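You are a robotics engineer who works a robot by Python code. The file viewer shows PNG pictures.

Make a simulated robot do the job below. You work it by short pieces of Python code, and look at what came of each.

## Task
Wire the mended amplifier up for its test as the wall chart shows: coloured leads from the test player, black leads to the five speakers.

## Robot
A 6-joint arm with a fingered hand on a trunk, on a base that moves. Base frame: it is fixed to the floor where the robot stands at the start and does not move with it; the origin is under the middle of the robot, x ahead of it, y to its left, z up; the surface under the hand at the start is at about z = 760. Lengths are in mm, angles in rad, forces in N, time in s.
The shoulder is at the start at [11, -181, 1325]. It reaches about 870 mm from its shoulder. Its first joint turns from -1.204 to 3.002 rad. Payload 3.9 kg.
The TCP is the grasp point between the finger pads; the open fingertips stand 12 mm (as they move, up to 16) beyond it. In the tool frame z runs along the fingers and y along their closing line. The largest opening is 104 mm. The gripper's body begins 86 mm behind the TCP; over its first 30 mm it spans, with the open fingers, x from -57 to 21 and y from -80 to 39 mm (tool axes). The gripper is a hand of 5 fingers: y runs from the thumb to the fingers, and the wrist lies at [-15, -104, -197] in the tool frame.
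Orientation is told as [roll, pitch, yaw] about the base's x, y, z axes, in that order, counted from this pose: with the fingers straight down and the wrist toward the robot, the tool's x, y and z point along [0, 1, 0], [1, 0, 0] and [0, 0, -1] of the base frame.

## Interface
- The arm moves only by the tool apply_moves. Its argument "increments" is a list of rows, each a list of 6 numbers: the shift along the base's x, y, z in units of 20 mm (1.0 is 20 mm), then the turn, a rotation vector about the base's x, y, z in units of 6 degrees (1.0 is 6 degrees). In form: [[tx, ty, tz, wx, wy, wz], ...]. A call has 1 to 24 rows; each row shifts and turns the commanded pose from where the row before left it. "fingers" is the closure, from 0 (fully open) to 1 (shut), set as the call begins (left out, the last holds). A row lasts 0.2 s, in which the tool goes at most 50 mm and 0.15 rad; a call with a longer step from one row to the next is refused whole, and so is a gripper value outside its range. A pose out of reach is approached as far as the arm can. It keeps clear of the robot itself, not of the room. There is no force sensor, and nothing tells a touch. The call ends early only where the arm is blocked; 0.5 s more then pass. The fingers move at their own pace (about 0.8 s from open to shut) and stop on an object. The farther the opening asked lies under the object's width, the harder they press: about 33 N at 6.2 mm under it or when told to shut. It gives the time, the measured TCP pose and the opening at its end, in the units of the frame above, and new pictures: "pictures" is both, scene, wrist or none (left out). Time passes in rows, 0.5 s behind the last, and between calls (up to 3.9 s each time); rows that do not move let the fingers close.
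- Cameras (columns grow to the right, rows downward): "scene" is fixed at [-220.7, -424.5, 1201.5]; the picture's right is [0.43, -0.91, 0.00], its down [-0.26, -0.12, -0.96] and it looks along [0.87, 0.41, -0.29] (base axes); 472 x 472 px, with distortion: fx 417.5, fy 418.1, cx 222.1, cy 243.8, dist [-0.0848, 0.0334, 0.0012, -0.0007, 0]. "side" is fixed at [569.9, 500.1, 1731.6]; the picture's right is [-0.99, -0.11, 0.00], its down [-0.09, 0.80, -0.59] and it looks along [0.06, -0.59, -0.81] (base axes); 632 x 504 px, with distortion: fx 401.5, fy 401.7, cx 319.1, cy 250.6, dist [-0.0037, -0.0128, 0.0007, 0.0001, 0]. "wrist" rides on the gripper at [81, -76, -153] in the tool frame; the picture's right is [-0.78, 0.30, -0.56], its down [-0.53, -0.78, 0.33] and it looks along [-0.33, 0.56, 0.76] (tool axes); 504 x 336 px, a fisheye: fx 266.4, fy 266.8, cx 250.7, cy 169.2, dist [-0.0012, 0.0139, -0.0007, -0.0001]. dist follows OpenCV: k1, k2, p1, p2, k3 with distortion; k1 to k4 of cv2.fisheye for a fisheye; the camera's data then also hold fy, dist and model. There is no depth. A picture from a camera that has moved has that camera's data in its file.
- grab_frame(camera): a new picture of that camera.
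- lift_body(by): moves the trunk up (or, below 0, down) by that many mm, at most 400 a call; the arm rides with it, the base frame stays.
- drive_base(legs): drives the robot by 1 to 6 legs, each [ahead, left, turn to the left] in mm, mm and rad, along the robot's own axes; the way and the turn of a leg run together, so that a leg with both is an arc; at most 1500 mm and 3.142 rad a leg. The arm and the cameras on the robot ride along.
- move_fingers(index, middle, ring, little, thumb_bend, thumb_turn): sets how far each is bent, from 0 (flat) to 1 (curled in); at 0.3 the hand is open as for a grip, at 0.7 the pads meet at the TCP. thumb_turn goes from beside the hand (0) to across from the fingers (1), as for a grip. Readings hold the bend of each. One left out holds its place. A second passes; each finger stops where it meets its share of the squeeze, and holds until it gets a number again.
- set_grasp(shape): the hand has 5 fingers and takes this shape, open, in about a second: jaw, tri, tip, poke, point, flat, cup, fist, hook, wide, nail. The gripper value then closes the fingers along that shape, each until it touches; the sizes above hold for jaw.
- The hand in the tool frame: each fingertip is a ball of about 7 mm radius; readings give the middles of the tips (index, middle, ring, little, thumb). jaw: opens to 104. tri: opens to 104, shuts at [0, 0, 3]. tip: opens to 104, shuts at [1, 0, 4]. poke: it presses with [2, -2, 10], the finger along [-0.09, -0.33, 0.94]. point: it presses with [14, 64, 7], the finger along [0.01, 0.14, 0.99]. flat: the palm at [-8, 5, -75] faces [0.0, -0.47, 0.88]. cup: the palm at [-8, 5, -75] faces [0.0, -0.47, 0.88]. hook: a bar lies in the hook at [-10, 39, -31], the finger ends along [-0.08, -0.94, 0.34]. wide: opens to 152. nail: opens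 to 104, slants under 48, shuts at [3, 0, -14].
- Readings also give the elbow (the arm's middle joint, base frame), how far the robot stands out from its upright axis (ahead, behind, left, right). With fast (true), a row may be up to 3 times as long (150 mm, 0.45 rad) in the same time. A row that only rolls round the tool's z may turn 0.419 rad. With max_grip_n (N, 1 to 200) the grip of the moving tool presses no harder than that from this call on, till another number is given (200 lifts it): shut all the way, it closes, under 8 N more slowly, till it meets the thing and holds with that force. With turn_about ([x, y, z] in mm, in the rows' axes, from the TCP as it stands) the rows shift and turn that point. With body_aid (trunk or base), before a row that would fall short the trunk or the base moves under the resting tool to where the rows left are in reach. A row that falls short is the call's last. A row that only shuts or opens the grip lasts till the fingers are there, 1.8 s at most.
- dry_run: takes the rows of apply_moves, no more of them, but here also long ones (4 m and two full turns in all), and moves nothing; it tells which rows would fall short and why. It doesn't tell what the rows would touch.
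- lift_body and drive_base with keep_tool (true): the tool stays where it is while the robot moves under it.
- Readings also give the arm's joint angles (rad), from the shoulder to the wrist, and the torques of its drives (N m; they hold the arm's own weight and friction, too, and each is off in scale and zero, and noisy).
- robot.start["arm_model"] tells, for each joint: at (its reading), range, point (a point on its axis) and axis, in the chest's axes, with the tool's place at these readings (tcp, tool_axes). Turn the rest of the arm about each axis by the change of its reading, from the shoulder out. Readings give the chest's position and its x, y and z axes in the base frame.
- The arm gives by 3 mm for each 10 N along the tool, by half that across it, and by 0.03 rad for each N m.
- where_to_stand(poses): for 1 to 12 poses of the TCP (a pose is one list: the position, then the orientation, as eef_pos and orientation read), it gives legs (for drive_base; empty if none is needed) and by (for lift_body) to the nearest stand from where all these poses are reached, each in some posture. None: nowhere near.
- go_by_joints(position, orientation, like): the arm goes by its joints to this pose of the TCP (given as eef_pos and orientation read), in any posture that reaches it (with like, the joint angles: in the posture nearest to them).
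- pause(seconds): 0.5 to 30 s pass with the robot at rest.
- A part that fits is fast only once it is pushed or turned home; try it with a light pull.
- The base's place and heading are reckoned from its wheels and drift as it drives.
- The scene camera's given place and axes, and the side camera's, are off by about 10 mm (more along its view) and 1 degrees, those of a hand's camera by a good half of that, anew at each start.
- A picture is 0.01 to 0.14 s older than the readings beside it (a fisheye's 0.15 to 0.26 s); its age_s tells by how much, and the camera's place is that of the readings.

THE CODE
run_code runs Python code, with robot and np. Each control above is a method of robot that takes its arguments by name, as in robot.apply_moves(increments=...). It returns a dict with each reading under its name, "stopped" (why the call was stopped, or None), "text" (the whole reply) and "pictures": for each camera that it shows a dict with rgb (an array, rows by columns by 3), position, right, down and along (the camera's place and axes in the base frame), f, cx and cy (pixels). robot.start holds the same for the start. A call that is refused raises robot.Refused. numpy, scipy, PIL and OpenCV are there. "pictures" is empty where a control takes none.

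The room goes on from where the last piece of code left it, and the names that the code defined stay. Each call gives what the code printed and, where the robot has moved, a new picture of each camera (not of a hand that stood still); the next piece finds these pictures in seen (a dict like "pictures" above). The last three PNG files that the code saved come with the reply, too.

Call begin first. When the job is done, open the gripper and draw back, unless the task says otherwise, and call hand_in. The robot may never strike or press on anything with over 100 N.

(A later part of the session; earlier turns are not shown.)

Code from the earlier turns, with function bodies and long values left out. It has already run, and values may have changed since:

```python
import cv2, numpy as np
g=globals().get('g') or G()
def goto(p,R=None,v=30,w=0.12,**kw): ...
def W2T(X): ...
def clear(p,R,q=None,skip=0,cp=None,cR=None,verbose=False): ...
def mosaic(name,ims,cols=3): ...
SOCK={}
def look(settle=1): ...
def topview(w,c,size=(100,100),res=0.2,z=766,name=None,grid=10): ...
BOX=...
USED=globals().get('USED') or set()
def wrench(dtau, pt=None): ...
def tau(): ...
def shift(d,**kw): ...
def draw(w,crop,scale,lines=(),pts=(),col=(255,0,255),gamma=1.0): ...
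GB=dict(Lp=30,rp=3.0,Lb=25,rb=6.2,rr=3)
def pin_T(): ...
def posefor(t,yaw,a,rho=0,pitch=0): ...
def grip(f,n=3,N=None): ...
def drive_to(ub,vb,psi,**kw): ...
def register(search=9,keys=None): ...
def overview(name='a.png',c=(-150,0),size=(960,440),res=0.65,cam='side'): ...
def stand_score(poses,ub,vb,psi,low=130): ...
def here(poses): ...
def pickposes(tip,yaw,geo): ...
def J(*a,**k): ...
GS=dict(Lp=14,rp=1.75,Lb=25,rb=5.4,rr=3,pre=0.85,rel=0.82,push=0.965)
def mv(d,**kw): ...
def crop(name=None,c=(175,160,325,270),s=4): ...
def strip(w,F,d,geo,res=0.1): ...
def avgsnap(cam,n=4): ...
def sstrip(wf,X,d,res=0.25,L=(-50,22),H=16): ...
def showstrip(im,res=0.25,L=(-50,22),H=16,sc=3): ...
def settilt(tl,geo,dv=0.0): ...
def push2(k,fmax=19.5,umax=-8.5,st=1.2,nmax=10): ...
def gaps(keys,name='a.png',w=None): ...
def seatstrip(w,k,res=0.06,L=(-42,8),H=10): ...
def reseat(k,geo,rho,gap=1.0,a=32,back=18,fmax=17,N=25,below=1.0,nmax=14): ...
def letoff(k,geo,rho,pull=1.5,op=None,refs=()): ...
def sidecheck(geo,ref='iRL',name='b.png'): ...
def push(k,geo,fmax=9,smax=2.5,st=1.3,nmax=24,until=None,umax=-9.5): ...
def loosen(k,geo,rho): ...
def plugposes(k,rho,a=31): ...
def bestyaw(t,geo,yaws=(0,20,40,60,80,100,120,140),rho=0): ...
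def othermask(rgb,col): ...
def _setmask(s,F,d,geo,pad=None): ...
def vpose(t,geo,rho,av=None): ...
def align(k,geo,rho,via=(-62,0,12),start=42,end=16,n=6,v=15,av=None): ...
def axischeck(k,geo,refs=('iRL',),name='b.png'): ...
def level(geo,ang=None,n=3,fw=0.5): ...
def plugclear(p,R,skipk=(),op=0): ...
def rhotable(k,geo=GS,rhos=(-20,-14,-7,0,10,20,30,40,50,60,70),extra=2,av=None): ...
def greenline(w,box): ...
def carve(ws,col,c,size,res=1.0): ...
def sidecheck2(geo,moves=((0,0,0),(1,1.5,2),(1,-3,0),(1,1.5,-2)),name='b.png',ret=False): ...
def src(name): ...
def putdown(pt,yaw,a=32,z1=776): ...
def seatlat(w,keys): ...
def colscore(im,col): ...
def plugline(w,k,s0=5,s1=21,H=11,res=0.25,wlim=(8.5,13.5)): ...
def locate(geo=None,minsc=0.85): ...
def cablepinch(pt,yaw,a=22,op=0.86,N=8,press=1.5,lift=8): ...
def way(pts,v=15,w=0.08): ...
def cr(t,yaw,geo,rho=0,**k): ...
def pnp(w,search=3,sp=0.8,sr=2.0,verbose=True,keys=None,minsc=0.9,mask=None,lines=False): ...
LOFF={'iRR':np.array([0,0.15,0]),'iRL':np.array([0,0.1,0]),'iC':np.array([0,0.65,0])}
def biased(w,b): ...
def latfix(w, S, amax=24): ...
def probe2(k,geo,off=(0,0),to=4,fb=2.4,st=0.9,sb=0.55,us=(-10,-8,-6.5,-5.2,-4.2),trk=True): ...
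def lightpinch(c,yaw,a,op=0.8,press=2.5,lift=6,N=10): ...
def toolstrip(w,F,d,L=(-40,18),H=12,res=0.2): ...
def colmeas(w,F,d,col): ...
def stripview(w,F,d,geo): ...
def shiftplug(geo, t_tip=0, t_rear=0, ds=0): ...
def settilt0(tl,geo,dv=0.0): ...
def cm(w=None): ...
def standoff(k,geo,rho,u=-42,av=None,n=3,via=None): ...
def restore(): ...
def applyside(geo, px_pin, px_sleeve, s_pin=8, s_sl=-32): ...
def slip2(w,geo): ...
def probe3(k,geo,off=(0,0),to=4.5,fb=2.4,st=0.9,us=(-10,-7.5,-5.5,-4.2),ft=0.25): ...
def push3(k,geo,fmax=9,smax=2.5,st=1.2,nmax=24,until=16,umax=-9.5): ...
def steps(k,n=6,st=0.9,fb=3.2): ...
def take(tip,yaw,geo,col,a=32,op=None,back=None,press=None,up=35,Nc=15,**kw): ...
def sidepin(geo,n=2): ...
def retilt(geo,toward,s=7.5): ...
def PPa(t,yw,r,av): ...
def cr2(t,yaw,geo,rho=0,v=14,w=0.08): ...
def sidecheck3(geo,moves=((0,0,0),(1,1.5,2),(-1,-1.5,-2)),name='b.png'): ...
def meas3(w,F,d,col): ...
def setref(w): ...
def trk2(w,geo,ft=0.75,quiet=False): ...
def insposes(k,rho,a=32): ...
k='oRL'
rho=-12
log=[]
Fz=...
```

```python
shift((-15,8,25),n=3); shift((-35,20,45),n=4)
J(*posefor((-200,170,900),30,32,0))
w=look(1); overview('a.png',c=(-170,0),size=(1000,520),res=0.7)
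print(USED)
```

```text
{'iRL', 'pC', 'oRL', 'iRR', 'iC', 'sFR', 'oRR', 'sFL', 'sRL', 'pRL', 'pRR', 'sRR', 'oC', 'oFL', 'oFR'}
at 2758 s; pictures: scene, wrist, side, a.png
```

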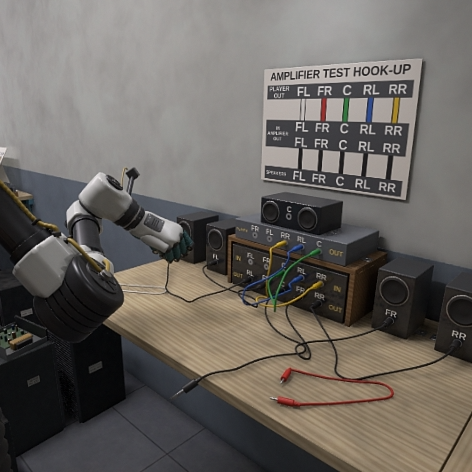

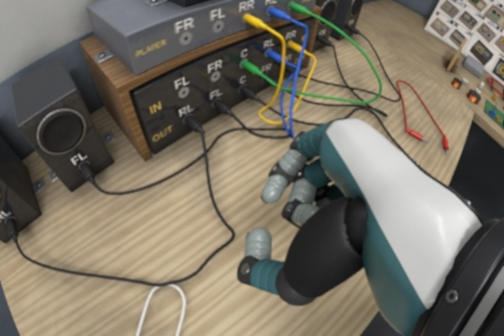

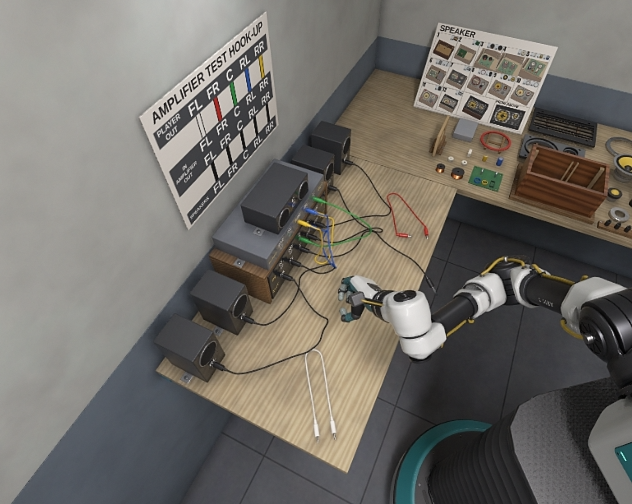

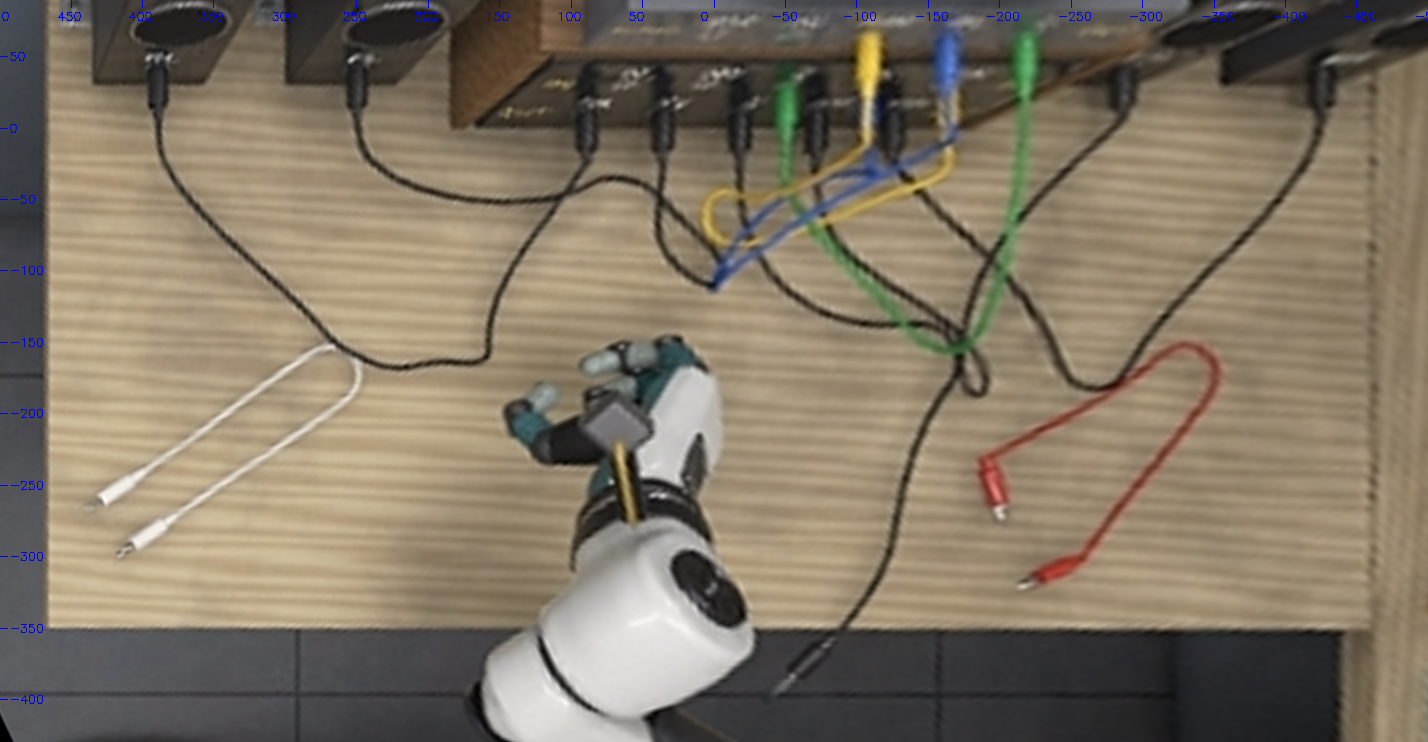

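```python
for n in ['way','cr2','PP','standoff','sidecheck3','applyside','sidepin','probe3','push3','latfix','trk2','setref','colscore','jgoto','J','shiftplug']:
    try: print(src(n))
    except Exception as e: print(n,e)
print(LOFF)
```

```text
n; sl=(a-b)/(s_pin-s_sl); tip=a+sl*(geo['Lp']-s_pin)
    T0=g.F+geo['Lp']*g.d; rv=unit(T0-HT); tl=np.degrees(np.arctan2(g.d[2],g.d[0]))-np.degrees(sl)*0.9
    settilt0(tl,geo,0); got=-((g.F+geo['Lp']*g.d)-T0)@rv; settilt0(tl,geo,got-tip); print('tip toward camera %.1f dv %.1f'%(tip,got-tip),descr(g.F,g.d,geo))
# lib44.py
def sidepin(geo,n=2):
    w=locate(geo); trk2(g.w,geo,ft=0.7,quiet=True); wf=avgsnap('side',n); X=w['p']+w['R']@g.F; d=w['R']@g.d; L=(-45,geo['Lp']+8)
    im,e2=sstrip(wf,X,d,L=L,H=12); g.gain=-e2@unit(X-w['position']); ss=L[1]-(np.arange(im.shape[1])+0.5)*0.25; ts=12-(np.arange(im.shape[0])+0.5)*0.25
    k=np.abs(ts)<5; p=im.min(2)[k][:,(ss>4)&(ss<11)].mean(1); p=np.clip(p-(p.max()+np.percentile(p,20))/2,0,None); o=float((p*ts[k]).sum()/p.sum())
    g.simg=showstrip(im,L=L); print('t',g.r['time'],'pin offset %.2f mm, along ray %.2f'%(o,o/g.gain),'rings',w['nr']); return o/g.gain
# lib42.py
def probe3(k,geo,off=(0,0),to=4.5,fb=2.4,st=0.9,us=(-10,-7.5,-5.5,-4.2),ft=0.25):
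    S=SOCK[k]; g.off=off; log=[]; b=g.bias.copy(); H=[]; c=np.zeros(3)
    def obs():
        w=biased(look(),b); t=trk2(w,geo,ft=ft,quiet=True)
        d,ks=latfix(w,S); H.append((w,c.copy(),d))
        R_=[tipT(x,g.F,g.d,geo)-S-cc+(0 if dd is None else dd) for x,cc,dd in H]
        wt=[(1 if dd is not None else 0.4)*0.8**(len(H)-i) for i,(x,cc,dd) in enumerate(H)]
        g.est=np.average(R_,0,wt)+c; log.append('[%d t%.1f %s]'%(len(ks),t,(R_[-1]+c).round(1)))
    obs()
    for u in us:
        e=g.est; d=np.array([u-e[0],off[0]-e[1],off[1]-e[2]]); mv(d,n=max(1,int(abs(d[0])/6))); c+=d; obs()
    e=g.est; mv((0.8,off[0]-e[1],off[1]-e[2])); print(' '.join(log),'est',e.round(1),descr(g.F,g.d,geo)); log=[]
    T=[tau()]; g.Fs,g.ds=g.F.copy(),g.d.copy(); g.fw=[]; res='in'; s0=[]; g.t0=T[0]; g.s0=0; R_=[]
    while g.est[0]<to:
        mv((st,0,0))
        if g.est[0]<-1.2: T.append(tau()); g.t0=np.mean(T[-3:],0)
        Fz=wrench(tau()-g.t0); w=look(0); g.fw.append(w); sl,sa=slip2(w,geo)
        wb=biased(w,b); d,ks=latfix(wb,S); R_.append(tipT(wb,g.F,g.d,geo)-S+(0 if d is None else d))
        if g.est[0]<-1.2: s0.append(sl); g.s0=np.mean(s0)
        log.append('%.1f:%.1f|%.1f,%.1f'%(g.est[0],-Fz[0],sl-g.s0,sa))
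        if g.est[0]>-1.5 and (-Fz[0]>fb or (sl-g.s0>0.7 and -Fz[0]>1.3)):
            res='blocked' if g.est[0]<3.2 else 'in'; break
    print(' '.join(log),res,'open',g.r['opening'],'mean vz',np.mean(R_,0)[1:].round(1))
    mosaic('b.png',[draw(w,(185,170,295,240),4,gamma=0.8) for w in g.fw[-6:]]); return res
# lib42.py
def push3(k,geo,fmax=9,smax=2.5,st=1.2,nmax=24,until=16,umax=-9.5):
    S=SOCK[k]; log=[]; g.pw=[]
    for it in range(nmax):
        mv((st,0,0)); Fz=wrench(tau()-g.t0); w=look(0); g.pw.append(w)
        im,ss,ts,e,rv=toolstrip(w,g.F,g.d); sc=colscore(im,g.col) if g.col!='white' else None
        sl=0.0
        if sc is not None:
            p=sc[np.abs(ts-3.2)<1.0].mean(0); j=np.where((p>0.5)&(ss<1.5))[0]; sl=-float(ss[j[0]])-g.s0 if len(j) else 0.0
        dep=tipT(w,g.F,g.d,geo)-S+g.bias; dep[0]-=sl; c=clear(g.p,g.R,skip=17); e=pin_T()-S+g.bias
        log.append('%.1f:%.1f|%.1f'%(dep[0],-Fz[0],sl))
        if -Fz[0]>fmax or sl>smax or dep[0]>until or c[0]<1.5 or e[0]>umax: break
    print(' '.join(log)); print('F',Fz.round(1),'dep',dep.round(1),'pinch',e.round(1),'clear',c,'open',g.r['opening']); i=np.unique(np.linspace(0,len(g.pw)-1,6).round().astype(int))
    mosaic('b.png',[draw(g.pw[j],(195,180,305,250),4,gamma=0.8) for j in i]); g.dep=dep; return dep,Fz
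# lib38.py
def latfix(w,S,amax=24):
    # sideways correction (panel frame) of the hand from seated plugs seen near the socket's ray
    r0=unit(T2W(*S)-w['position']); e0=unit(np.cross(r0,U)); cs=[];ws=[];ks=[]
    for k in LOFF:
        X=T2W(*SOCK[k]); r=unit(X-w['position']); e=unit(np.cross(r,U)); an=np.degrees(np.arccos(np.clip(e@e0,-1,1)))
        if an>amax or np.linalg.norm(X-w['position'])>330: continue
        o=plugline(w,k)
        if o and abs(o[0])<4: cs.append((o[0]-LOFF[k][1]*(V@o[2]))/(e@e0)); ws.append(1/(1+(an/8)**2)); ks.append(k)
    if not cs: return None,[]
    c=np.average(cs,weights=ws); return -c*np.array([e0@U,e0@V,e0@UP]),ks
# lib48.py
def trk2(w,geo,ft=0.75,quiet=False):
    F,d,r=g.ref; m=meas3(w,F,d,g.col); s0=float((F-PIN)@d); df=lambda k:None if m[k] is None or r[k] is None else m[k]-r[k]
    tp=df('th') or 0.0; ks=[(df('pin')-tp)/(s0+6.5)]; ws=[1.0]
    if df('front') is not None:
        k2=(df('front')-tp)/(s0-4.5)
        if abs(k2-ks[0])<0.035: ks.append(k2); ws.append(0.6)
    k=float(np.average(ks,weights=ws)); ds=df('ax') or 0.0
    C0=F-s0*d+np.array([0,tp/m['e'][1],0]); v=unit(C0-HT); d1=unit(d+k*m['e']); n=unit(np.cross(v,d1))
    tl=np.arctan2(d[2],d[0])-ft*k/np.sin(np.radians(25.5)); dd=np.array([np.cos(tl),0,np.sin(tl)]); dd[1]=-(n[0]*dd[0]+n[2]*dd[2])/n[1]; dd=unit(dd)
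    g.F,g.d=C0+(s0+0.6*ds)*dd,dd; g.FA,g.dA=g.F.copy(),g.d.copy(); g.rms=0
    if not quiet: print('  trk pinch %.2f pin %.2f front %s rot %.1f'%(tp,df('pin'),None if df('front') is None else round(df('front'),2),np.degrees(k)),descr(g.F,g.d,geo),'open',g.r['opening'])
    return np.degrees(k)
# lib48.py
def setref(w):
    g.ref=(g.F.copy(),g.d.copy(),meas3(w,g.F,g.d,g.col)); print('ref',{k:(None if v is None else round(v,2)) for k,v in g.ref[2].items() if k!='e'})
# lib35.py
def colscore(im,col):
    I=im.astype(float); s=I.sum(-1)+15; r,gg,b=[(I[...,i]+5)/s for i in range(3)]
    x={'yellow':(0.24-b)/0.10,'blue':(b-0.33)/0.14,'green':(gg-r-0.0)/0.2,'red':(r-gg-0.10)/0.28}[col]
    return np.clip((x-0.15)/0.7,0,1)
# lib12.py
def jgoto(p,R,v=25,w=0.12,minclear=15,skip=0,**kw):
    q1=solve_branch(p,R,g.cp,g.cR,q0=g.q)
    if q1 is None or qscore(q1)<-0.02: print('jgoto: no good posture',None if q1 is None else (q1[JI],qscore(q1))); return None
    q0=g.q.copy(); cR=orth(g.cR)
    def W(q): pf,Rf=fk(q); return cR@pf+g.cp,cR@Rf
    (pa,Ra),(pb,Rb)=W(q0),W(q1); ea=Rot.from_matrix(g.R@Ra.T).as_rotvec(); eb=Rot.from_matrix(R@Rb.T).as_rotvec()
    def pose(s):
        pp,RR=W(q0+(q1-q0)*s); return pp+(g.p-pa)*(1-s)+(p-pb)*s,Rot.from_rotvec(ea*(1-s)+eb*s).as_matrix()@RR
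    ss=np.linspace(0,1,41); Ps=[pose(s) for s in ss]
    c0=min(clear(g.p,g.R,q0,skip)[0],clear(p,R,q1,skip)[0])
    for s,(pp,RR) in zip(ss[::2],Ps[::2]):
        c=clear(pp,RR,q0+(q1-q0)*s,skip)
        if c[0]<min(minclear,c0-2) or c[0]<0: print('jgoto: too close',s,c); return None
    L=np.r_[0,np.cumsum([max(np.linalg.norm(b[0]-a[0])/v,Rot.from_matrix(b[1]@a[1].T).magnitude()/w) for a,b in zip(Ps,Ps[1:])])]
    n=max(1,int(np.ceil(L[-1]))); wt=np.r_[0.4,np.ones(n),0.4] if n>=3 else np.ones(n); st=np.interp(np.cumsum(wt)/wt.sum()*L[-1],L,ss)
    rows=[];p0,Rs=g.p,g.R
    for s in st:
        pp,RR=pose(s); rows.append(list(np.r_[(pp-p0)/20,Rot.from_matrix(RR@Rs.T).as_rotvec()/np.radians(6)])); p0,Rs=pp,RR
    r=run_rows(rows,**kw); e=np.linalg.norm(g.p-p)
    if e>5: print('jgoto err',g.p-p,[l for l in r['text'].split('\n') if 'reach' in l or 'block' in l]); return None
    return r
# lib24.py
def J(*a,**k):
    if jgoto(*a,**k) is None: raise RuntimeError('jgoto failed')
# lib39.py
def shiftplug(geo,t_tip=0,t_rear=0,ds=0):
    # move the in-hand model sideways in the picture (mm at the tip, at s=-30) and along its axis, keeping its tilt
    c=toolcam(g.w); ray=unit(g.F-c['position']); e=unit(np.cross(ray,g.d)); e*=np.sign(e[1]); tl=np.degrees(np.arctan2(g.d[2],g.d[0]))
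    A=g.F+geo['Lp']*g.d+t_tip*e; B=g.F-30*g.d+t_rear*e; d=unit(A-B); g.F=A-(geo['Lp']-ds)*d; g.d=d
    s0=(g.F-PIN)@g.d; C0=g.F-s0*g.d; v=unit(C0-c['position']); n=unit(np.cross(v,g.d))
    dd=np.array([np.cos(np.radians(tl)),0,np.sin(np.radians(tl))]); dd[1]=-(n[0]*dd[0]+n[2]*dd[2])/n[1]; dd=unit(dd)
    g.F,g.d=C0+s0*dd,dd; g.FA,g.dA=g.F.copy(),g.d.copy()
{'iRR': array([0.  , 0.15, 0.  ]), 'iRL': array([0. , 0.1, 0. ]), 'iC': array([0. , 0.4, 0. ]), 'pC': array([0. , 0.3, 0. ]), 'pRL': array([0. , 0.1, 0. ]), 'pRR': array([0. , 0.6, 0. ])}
at 2758 s; pictures: none, as the robot has not moved
```

```python
p1=pickposes((-275,-200),190,GS); p2=pickposes((-322,-215),110,GS); p3=[posefor((-250,10,768),150,32),posefor((-250,10,820),150,32)]
for st in [(-780,v,ps) for v in (-120,-60,0,73,130) for ps in (20,35,50)]+[(-850,v,35) for v in (-120,0,100)]:
    print(st,'%.2f %.2f %.2f'%(stand_score(p1,*st),stand_score(p2,*st),stand_score(p3,*st)))
```

```text
(-780, -120, 20) -9.00 0.12 0.21
(-780, -120, 35) -0.02 -9.00 0.48
(-780, -120, 50) -9.00 -9.00 0.62
(-780, -60, 20) -9.00 -9.00 0.30
(-780, -60, 35) -0.02 -9.00 0.58
(-780, -60, 50) -9.00 -9.00 0.34
(-780, 0, 20) -9.00 -9.00 0.31
(-780, 0, 35) -9.00 -9.00 0.60
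(-780, 0, 50) -9.00 -9.00 -9.00
(-780, 73, 20) -9.00 -9.00 0.35
(-780, 73, 35) -9.00 -9.00 0.58
(-780, 73, 50) -9.00 -9.00 -9.00
(-780, 130, 20) -9.00 -9.00 0.39
(-780, 130, 35) -9.00 -9.00 0.55
(-780, 130, 50) -9.00 -9.00 -9.00
(-850, -120, 35) -9.00 -9.00 0.36
(-850, 0, 35) -9.00 -9.00 0.41
(-850, 100, 35) -9.00 -9.00 0.38
at 2758 s; pictures: none, as the robot has not moved
```

```python
import itertools
pc1=[posefor((-212,-225,800),120,22),posefor((-212,-225,768),120,22)]
pc2=[posefor((-275,-278,800),140,22),posefor((-275,-278,768),140,22)]
for nm,ps in (('R1',p1),('R2',p2),('c1',pc1),('c2',pc2)):
    res=[]
    for ub,vb,psi,low in itertools.product((-760,-820,-900,-980),(-130,-50,50,150),(-20,0,10,20,35),(130,)):
        res.append((round(stand_score(ps,ub,vb,psi,low),2),ub,vb,psi,low))
    res.sort(reverse=True); print(nm,res[:8])
for n in ['way','cr2','standoff','sidecheck3','applyside']:
    try: print(src(n))
    except Exception as e: print(n,e)
```

```text
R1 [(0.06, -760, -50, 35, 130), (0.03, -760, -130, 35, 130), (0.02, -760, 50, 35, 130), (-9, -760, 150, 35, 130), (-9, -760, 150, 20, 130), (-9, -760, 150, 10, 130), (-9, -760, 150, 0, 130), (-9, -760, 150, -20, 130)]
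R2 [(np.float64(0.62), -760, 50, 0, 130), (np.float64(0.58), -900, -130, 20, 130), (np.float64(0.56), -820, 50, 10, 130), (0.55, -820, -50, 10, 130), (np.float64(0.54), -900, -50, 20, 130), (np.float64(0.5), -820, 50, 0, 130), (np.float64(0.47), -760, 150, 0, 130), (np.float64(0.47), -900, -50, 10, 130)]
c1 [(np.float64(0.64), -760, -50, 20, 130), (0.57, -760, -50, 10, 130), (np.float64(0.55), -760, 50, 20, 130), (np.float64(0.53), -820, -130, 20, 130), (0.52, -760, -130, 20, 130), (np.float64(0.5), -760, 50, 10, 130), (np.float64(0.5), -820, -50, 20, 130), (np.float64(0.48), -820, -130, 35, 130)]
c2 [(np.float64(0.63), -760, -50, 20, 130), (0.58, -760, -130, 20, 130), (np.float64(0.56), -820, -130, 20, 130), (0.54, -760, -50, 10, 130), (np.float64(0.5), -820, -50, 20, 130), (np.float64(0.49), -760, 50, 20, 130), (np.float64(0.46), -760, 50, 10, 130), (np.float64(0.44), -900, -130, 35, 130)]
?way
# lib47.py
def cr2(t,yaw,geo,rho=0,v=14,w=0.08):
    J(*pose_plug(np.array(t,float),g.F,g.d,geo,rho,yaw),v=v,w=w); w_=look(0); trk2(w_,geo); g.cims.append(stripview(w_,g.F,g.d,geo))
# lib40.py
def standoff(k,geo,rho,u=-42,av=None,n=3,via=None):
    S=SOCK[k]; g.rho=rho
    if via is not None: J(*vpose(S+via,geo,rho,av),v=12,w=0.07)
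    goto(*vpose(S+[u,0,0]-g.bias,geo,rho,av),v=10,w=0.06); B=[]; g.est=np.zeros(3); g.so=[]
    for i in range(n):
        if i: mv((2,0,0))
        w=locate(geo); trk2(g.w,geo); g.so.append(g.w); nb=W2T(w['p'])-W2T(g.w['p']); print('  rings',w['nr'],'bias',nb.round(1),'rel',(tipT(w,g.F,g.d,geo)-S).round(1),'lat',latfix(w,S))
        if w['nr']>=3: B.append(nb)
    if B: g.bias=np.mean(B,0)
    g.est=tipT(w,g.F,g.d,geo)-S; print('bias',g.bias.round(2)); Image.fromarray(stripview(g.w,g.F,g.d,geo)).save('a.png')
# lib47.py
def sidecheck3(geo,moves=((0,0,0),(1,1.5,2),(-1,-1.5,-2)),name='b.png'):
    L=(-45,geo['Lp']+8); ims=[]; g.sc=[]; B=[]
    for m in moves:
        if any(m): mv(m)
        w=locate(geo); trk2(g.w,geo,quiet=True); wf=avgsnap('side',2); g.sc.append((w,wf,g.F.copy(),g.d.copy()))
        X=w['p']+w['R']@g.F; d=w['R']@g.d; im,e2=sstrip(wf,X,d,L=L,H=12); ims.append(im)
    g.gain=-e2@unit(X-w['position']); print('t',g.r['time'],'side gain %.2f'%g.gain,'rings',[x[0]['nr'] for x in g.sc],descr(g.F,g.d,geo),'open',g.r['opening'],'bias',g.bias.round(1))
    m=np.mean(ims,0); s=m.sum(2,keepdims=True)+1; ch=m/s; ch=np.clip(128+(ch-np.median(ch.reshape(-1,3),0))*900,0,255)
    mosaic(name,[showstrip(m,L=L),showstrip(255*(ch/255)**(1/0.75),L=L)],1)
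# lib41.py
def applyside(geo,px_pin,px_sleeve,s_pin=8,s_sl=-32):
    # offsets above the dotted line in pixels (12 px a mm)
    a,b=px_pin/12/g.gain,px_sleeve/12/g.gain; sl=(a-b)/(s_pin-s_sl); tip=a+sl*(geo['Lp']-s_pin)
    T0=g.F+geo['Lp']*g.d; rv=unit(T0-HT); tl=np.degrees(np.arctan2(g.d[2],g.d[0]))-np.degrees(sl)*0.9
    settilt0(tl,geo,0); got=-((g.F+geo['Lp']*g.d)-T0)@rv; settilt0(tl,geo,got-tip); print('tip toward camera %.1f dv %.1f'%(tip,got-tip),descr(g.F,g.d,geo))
at 2758 s; pictures: none, as the robot has not moved
```

```python
print(W2T(np.array([0,0,0.])))
for st in [(-860,-60,20),(-840,-60,20),(-880,-60,20),(-860,-30,15),(-840,0,15),(-820,0,12)]:
    print(st,'%.2f %.2f %.2f %.2f'%(stand_score(pc1,*st),stand_score(p2,*st),stand_score([posefor((-260,10,768),120,22),posefor((-260,10,830),120,22)],*st),stand_score([posefor((-230,60,880),40,32)],*st)))
J(*posefor((-240,250,930),45,32,0))
```

```text
[-723.55  -77.33   -0.13]
(-860, -60, 20) 0.40 0.39 0.22 -9.00
(-840, -60, 20) 0.46 0.15 0.18 -9.00
(-880, -60, 20) 0.33 0.55 0.25 -9.00
(-860, -30, 15) 0.32 0.59 0.20 -9.00
(-840, 0, 15) 0.37 0.48 0.23 -9.00
(-820, 0, 12) 0.40 0.55 0.14 -9.00
at 2759 s; pictures: scene, wrist, side
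```

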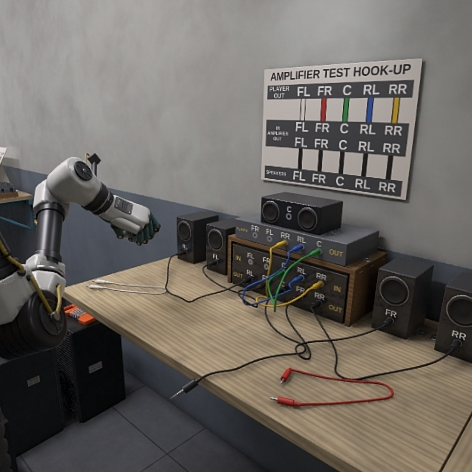

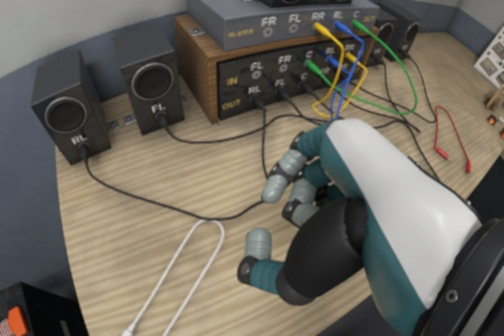

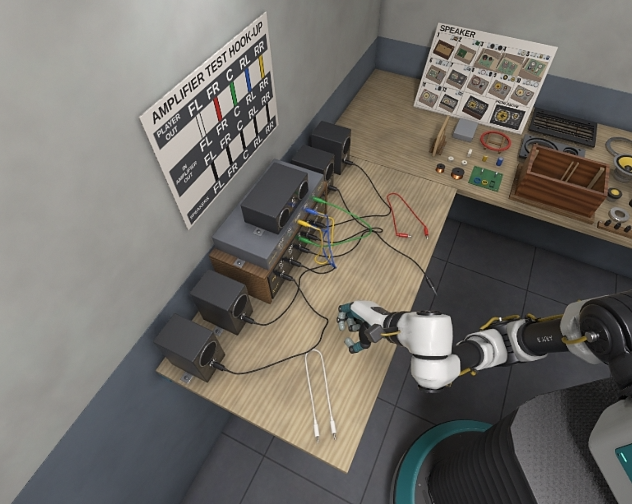

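```python
drive_to(-870,-50,19); print(pin_T().round(0), g.r['stopped'])
look(2); print(here([posefor((-290,-130,900),60,32),posefor((-260,-160,900),90,32),posefor((-230,-200,860),120,22)]))
```

```text
base [-867.6  -48.1   19.4]
[-372. -268.  932.] None
[0.17, 0.54, np.float64(0.54)]
at 2764 s; pictures: scene, wrist, side
```

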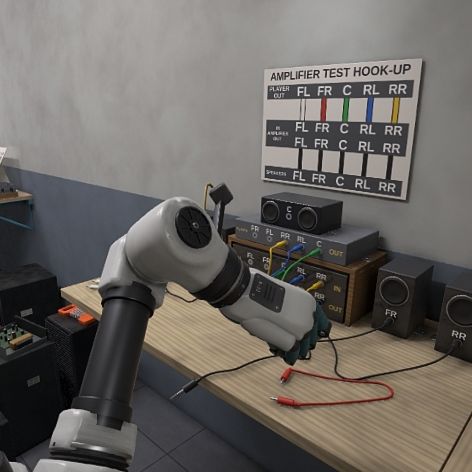

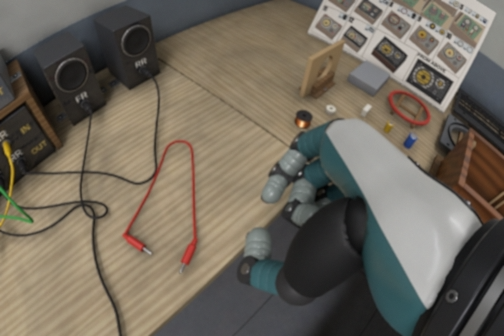

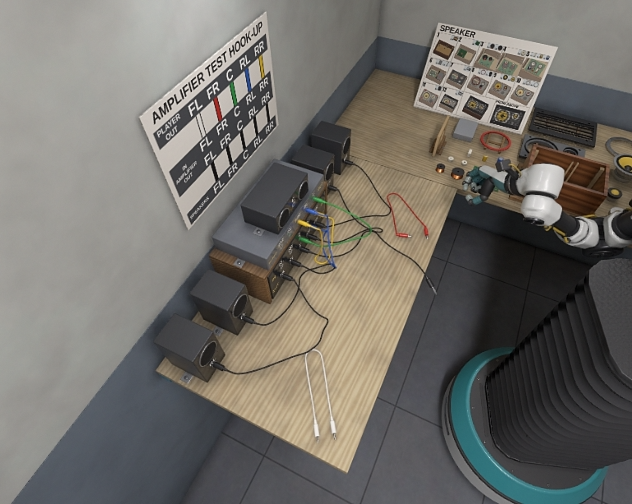

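```python
print(W2T(np.array(g.r['elbow'])).round(0), clear(g.p,g.R,g.q)); print(src('clear'))
J(*posefor((-290,-130,900),65,32)); look(2); register()
w=look(); topview(w,(-230,-220),(360,260),0.35,z=763,name='a.png',grid=20)
print(W2T(np.array(g.r['elbow'])).round(0))
```

```text
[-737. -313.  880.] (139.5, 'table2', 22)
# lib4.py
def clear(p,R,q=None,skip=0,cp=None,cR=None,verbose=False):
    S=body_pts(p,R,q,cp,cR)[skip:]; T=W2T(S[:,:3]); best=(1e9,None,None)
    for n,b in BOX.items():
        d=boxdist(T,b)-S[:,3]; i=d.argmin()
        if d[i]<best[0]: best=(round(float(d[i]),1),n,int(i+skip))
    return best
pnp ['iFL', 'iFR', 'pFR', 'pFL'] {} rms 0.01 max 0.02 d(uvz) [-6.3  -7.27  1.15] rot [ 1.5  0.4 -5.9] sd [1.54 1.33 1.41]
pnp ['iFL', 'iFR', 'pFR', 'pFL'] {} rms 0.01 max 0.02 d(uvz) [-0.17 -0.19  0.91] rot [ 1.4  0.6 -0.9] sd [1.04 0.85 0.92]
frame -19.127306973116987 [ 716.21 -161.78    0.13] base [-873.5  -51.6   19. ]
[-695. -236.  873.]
at 2768 s; pictures: scene, wrist, side, a.png
```

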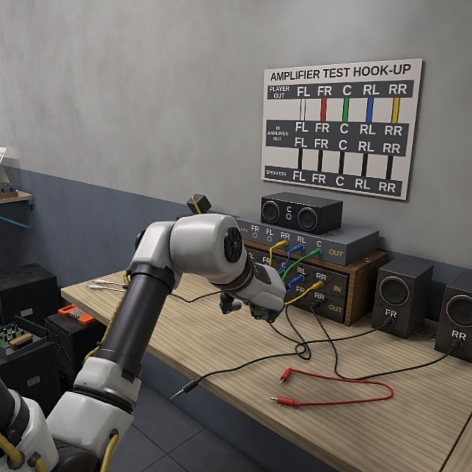

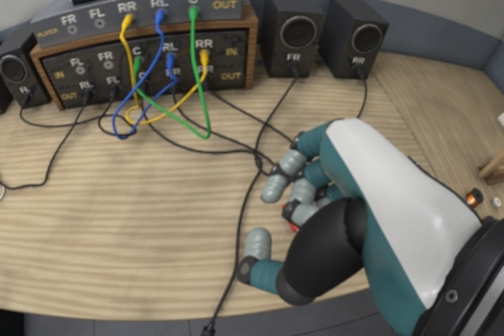

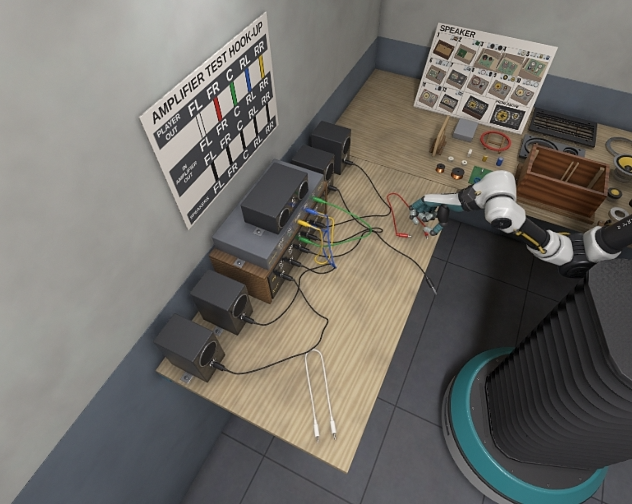

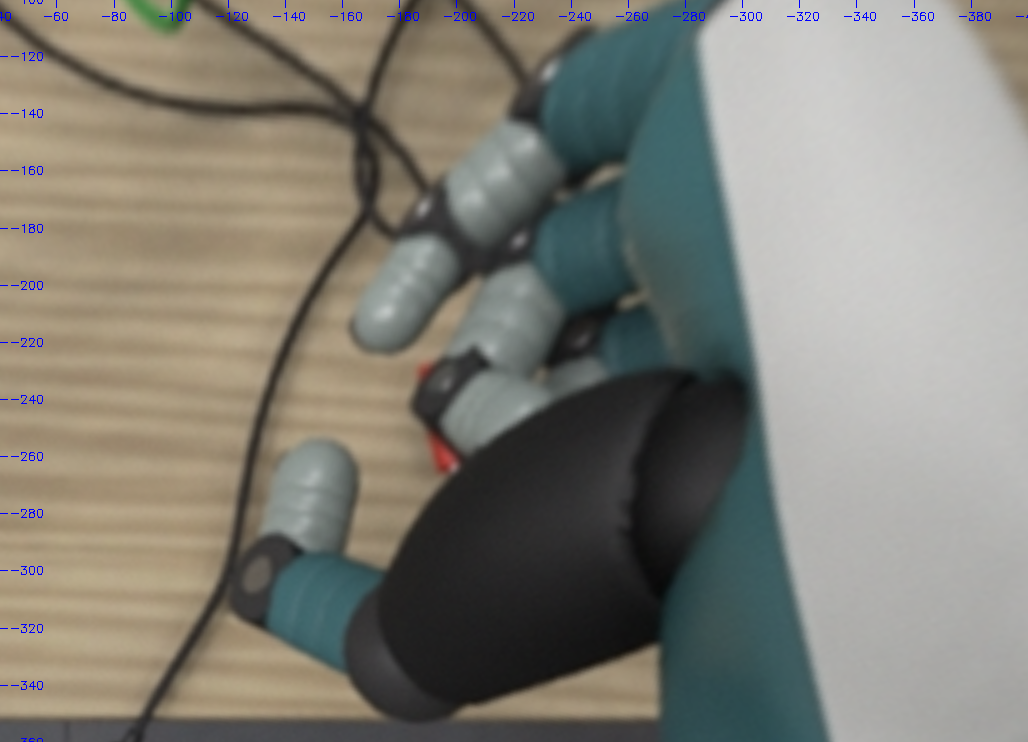

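```python
print(BOX)
J(*posefor((-215,-262,850),120,22),fingers=0.84); w=look(1)
topview(w,(-230,-230),(300,240),0.3,z=763,name='a.png',grid=20)
print(W2T(np.array(g.r['elbow'])).round(0),clear(g.p,g.R,g.q,skip=17))
```

```text
{'table': (-352, 190, -1200, 450, 720, 760), 'table2': (-1300, 190, -1200, -478, 720, 760), 'amp': (-6, 170, -178, 178, 760, 890), 'player': (0, 170, -156, 156, 885, 942), 'spkC': (10, 110, -82, 82, 940, 1012), 'FL': (28, 130, 220, 300, 760, 892), 'RL': (28, 130, 356, 436, 760, 892), 'FR': (28, 130, -300, -220, 760, 892), 'RR': (28, 130, -436, -356, 760, 892), 'wall': (185, 300, -1500, 1500, 0, 2500)}
[-576. -360.  981.] (149.0, 'table', 17)
at 2771 s; pictures: scene, wrist, side, a.png
```

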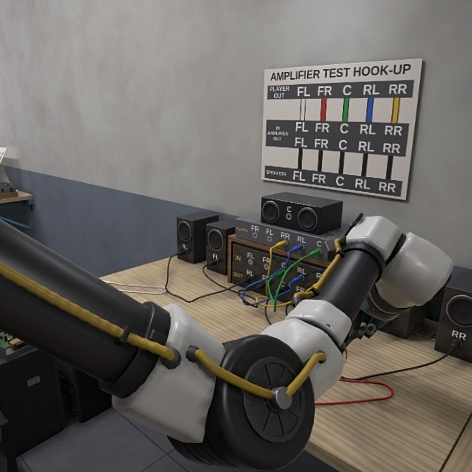

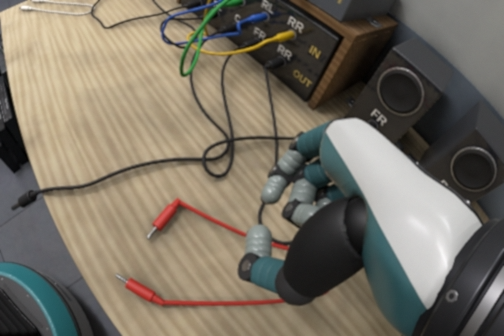

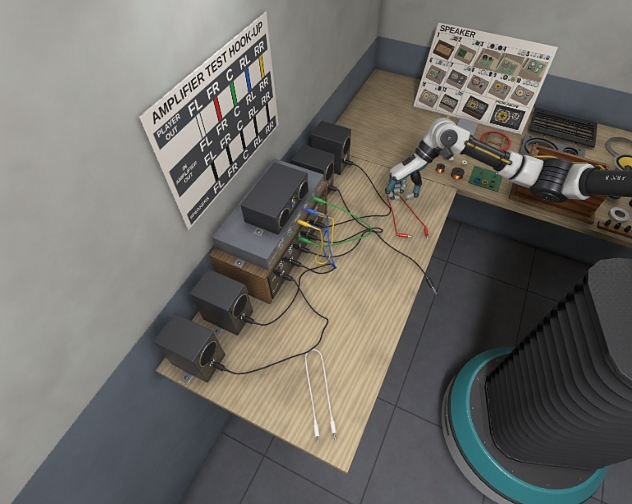

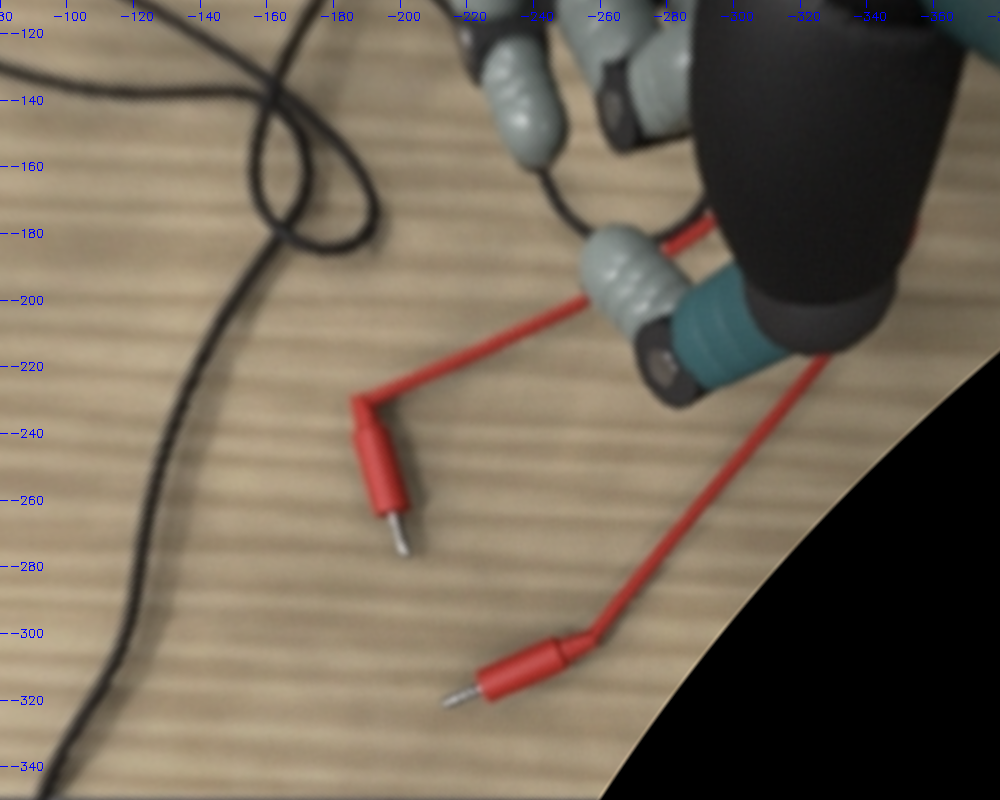

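```python
cablepinch((-213.5,-226),114,a=20)
```

```text
down at 7.9 [-1.8 -0.1  5.8]
opening 0.0 [-212.1 -227.6  771.2]
at 2783 s; pictures: scene, wrist, side, a.png
```

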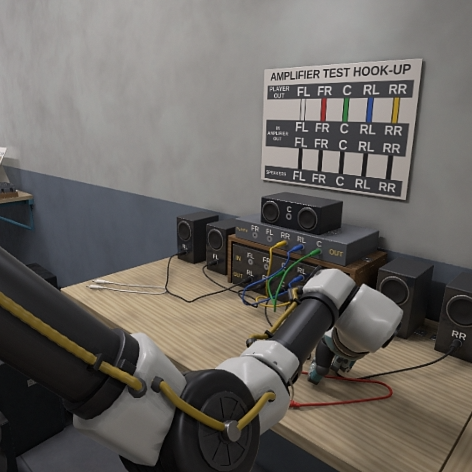

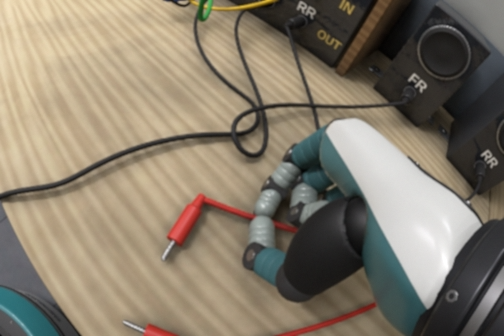

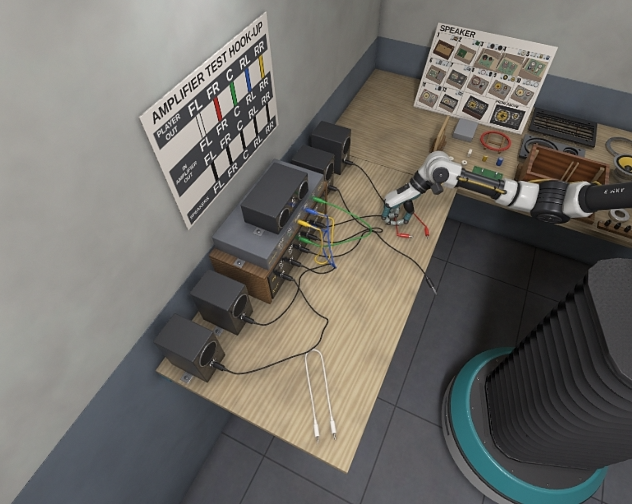

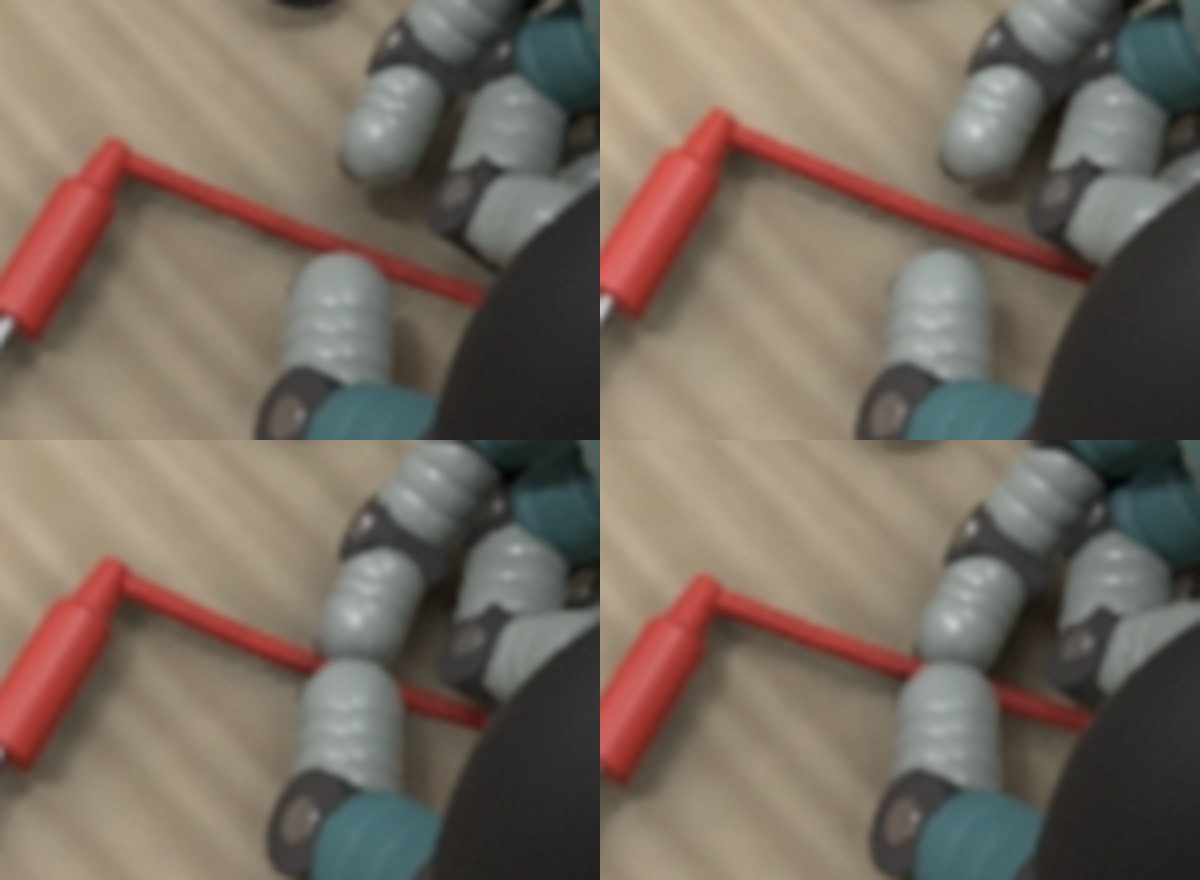

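```python
ims=[]
goto(*posefor((-220,-215,820),114,20),v=12); ims.append(look(0)['rgb'])
goto(*posefor((-230,-190,870),114,20),v=14); ims.append(look(0)['rgb'])
J(*posefor((-240,-110,870),112,20),v=14); ims.append(look(0)['rgb'])
J(*posefor((-248,-50,860),110,20),v=14); ims.append(look(1)['rgb'])
mosaic('a.png',ims,2)
```

```text
at 2794 s; pictures: scene, wrist, side, a.png
```

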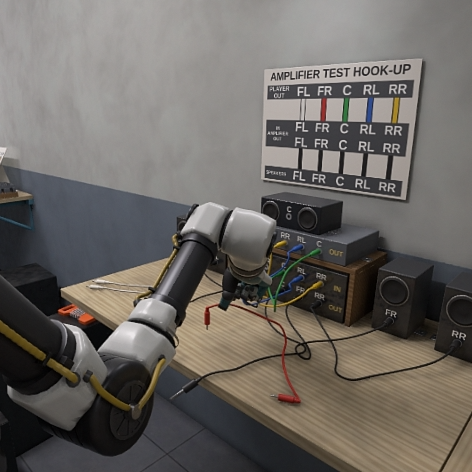

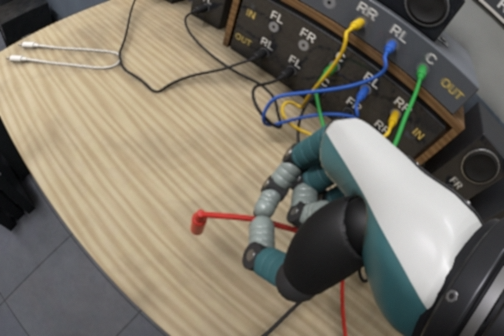

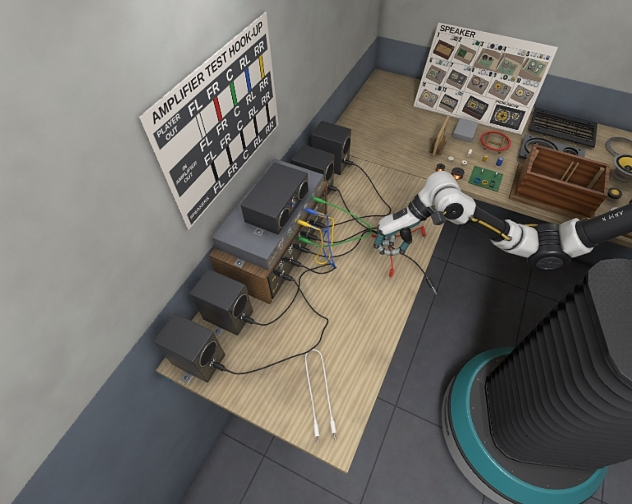

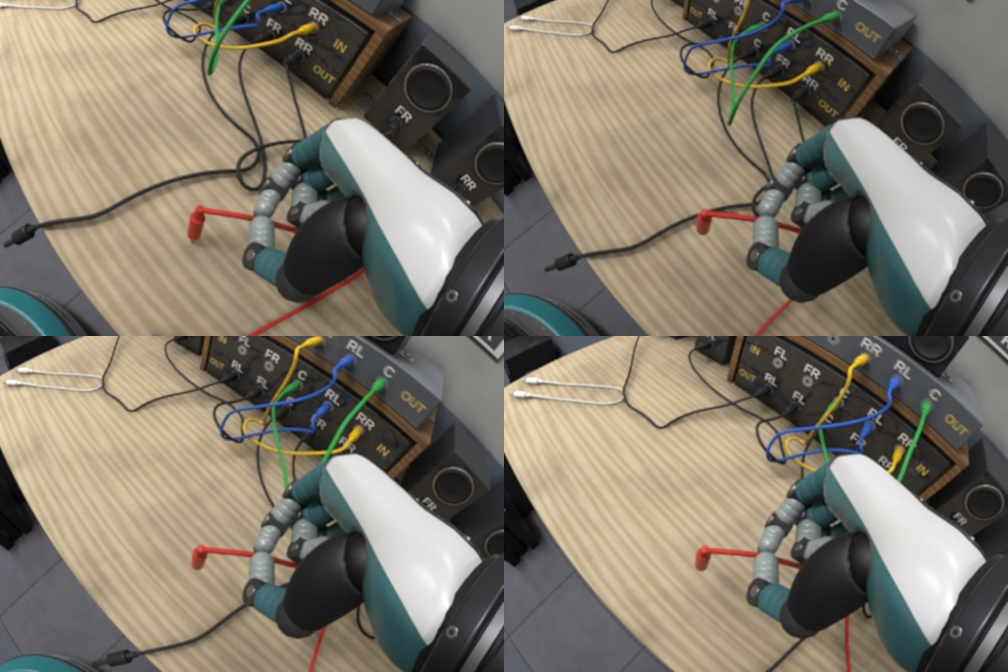

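```python
ims=[]
J(*posefor((-255,20,828),108,20),v=12); ims.append(look(0)['rgb'])
goto(*posefor((-255,22,812),108,20),v=8); ims.append(look(0)['rgb'])
goto(*posefor((-250,6,798),108,20),v=8); ims.append(look(0)['rgb'])
goto(*posefor((-244,-16,776),108,20),v=8); ims.append(look(1)['rgb'])
mosaic('a.png',ims,2)
```

```text
at 2806 s; pictures: scene, wrist, side, a.png
```

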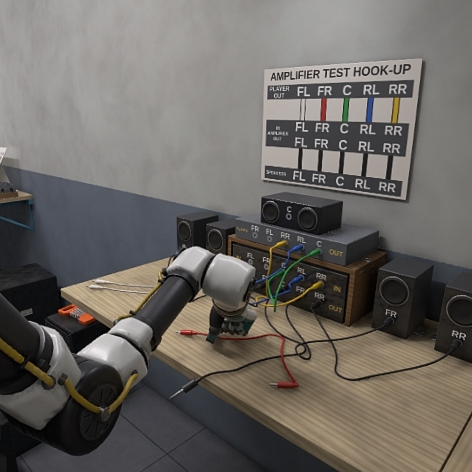

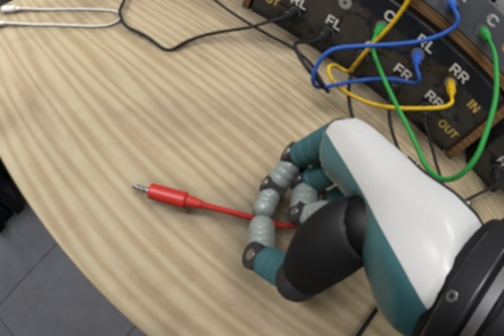

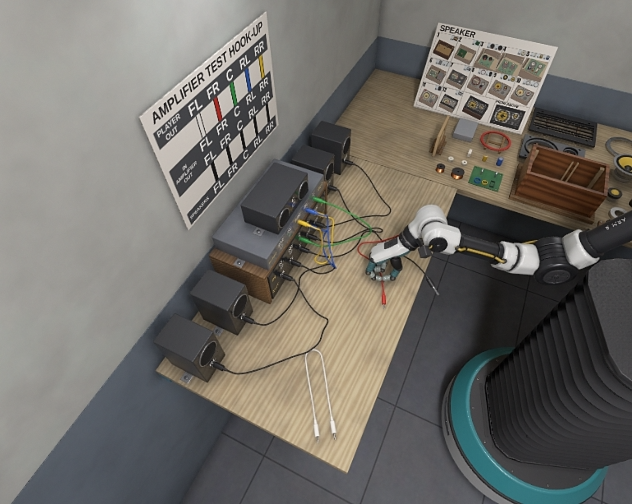

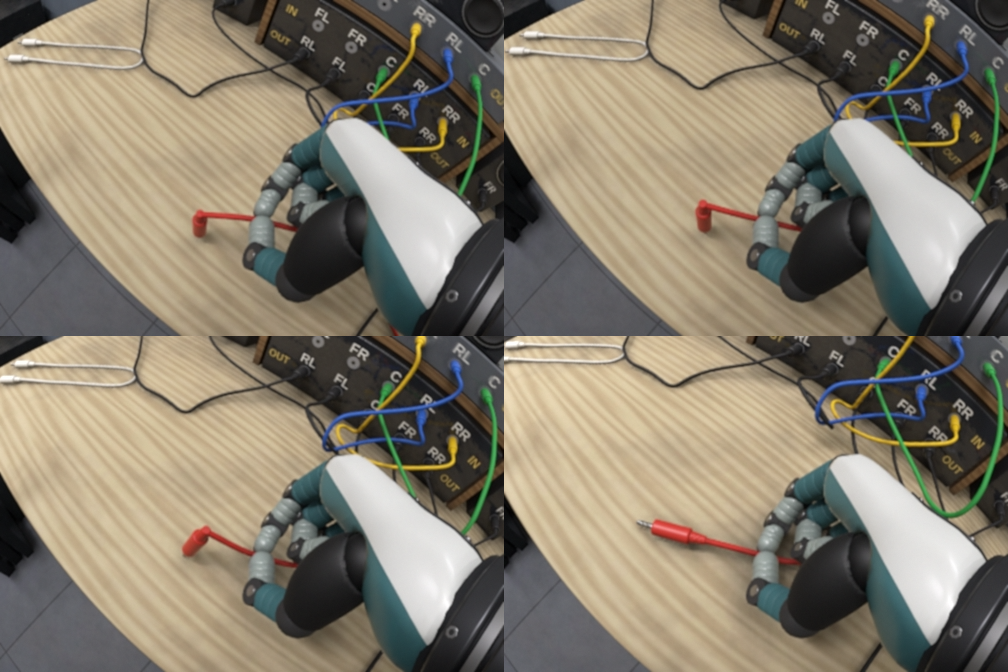

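```python
goto(*posefor((-244,-16,768.5),108,20),v=5); grip(0.80,4,8); shift((0,0,70),n=5)
J(*posefor((-290,-235,860),100,32)); w=look(1)
topview(w,(-250,-80),(420,260),0.35,z=764,name='a.png',grid=20)
```

```text
at 2813 s; pictures: scene, wrist, side, a.png
```

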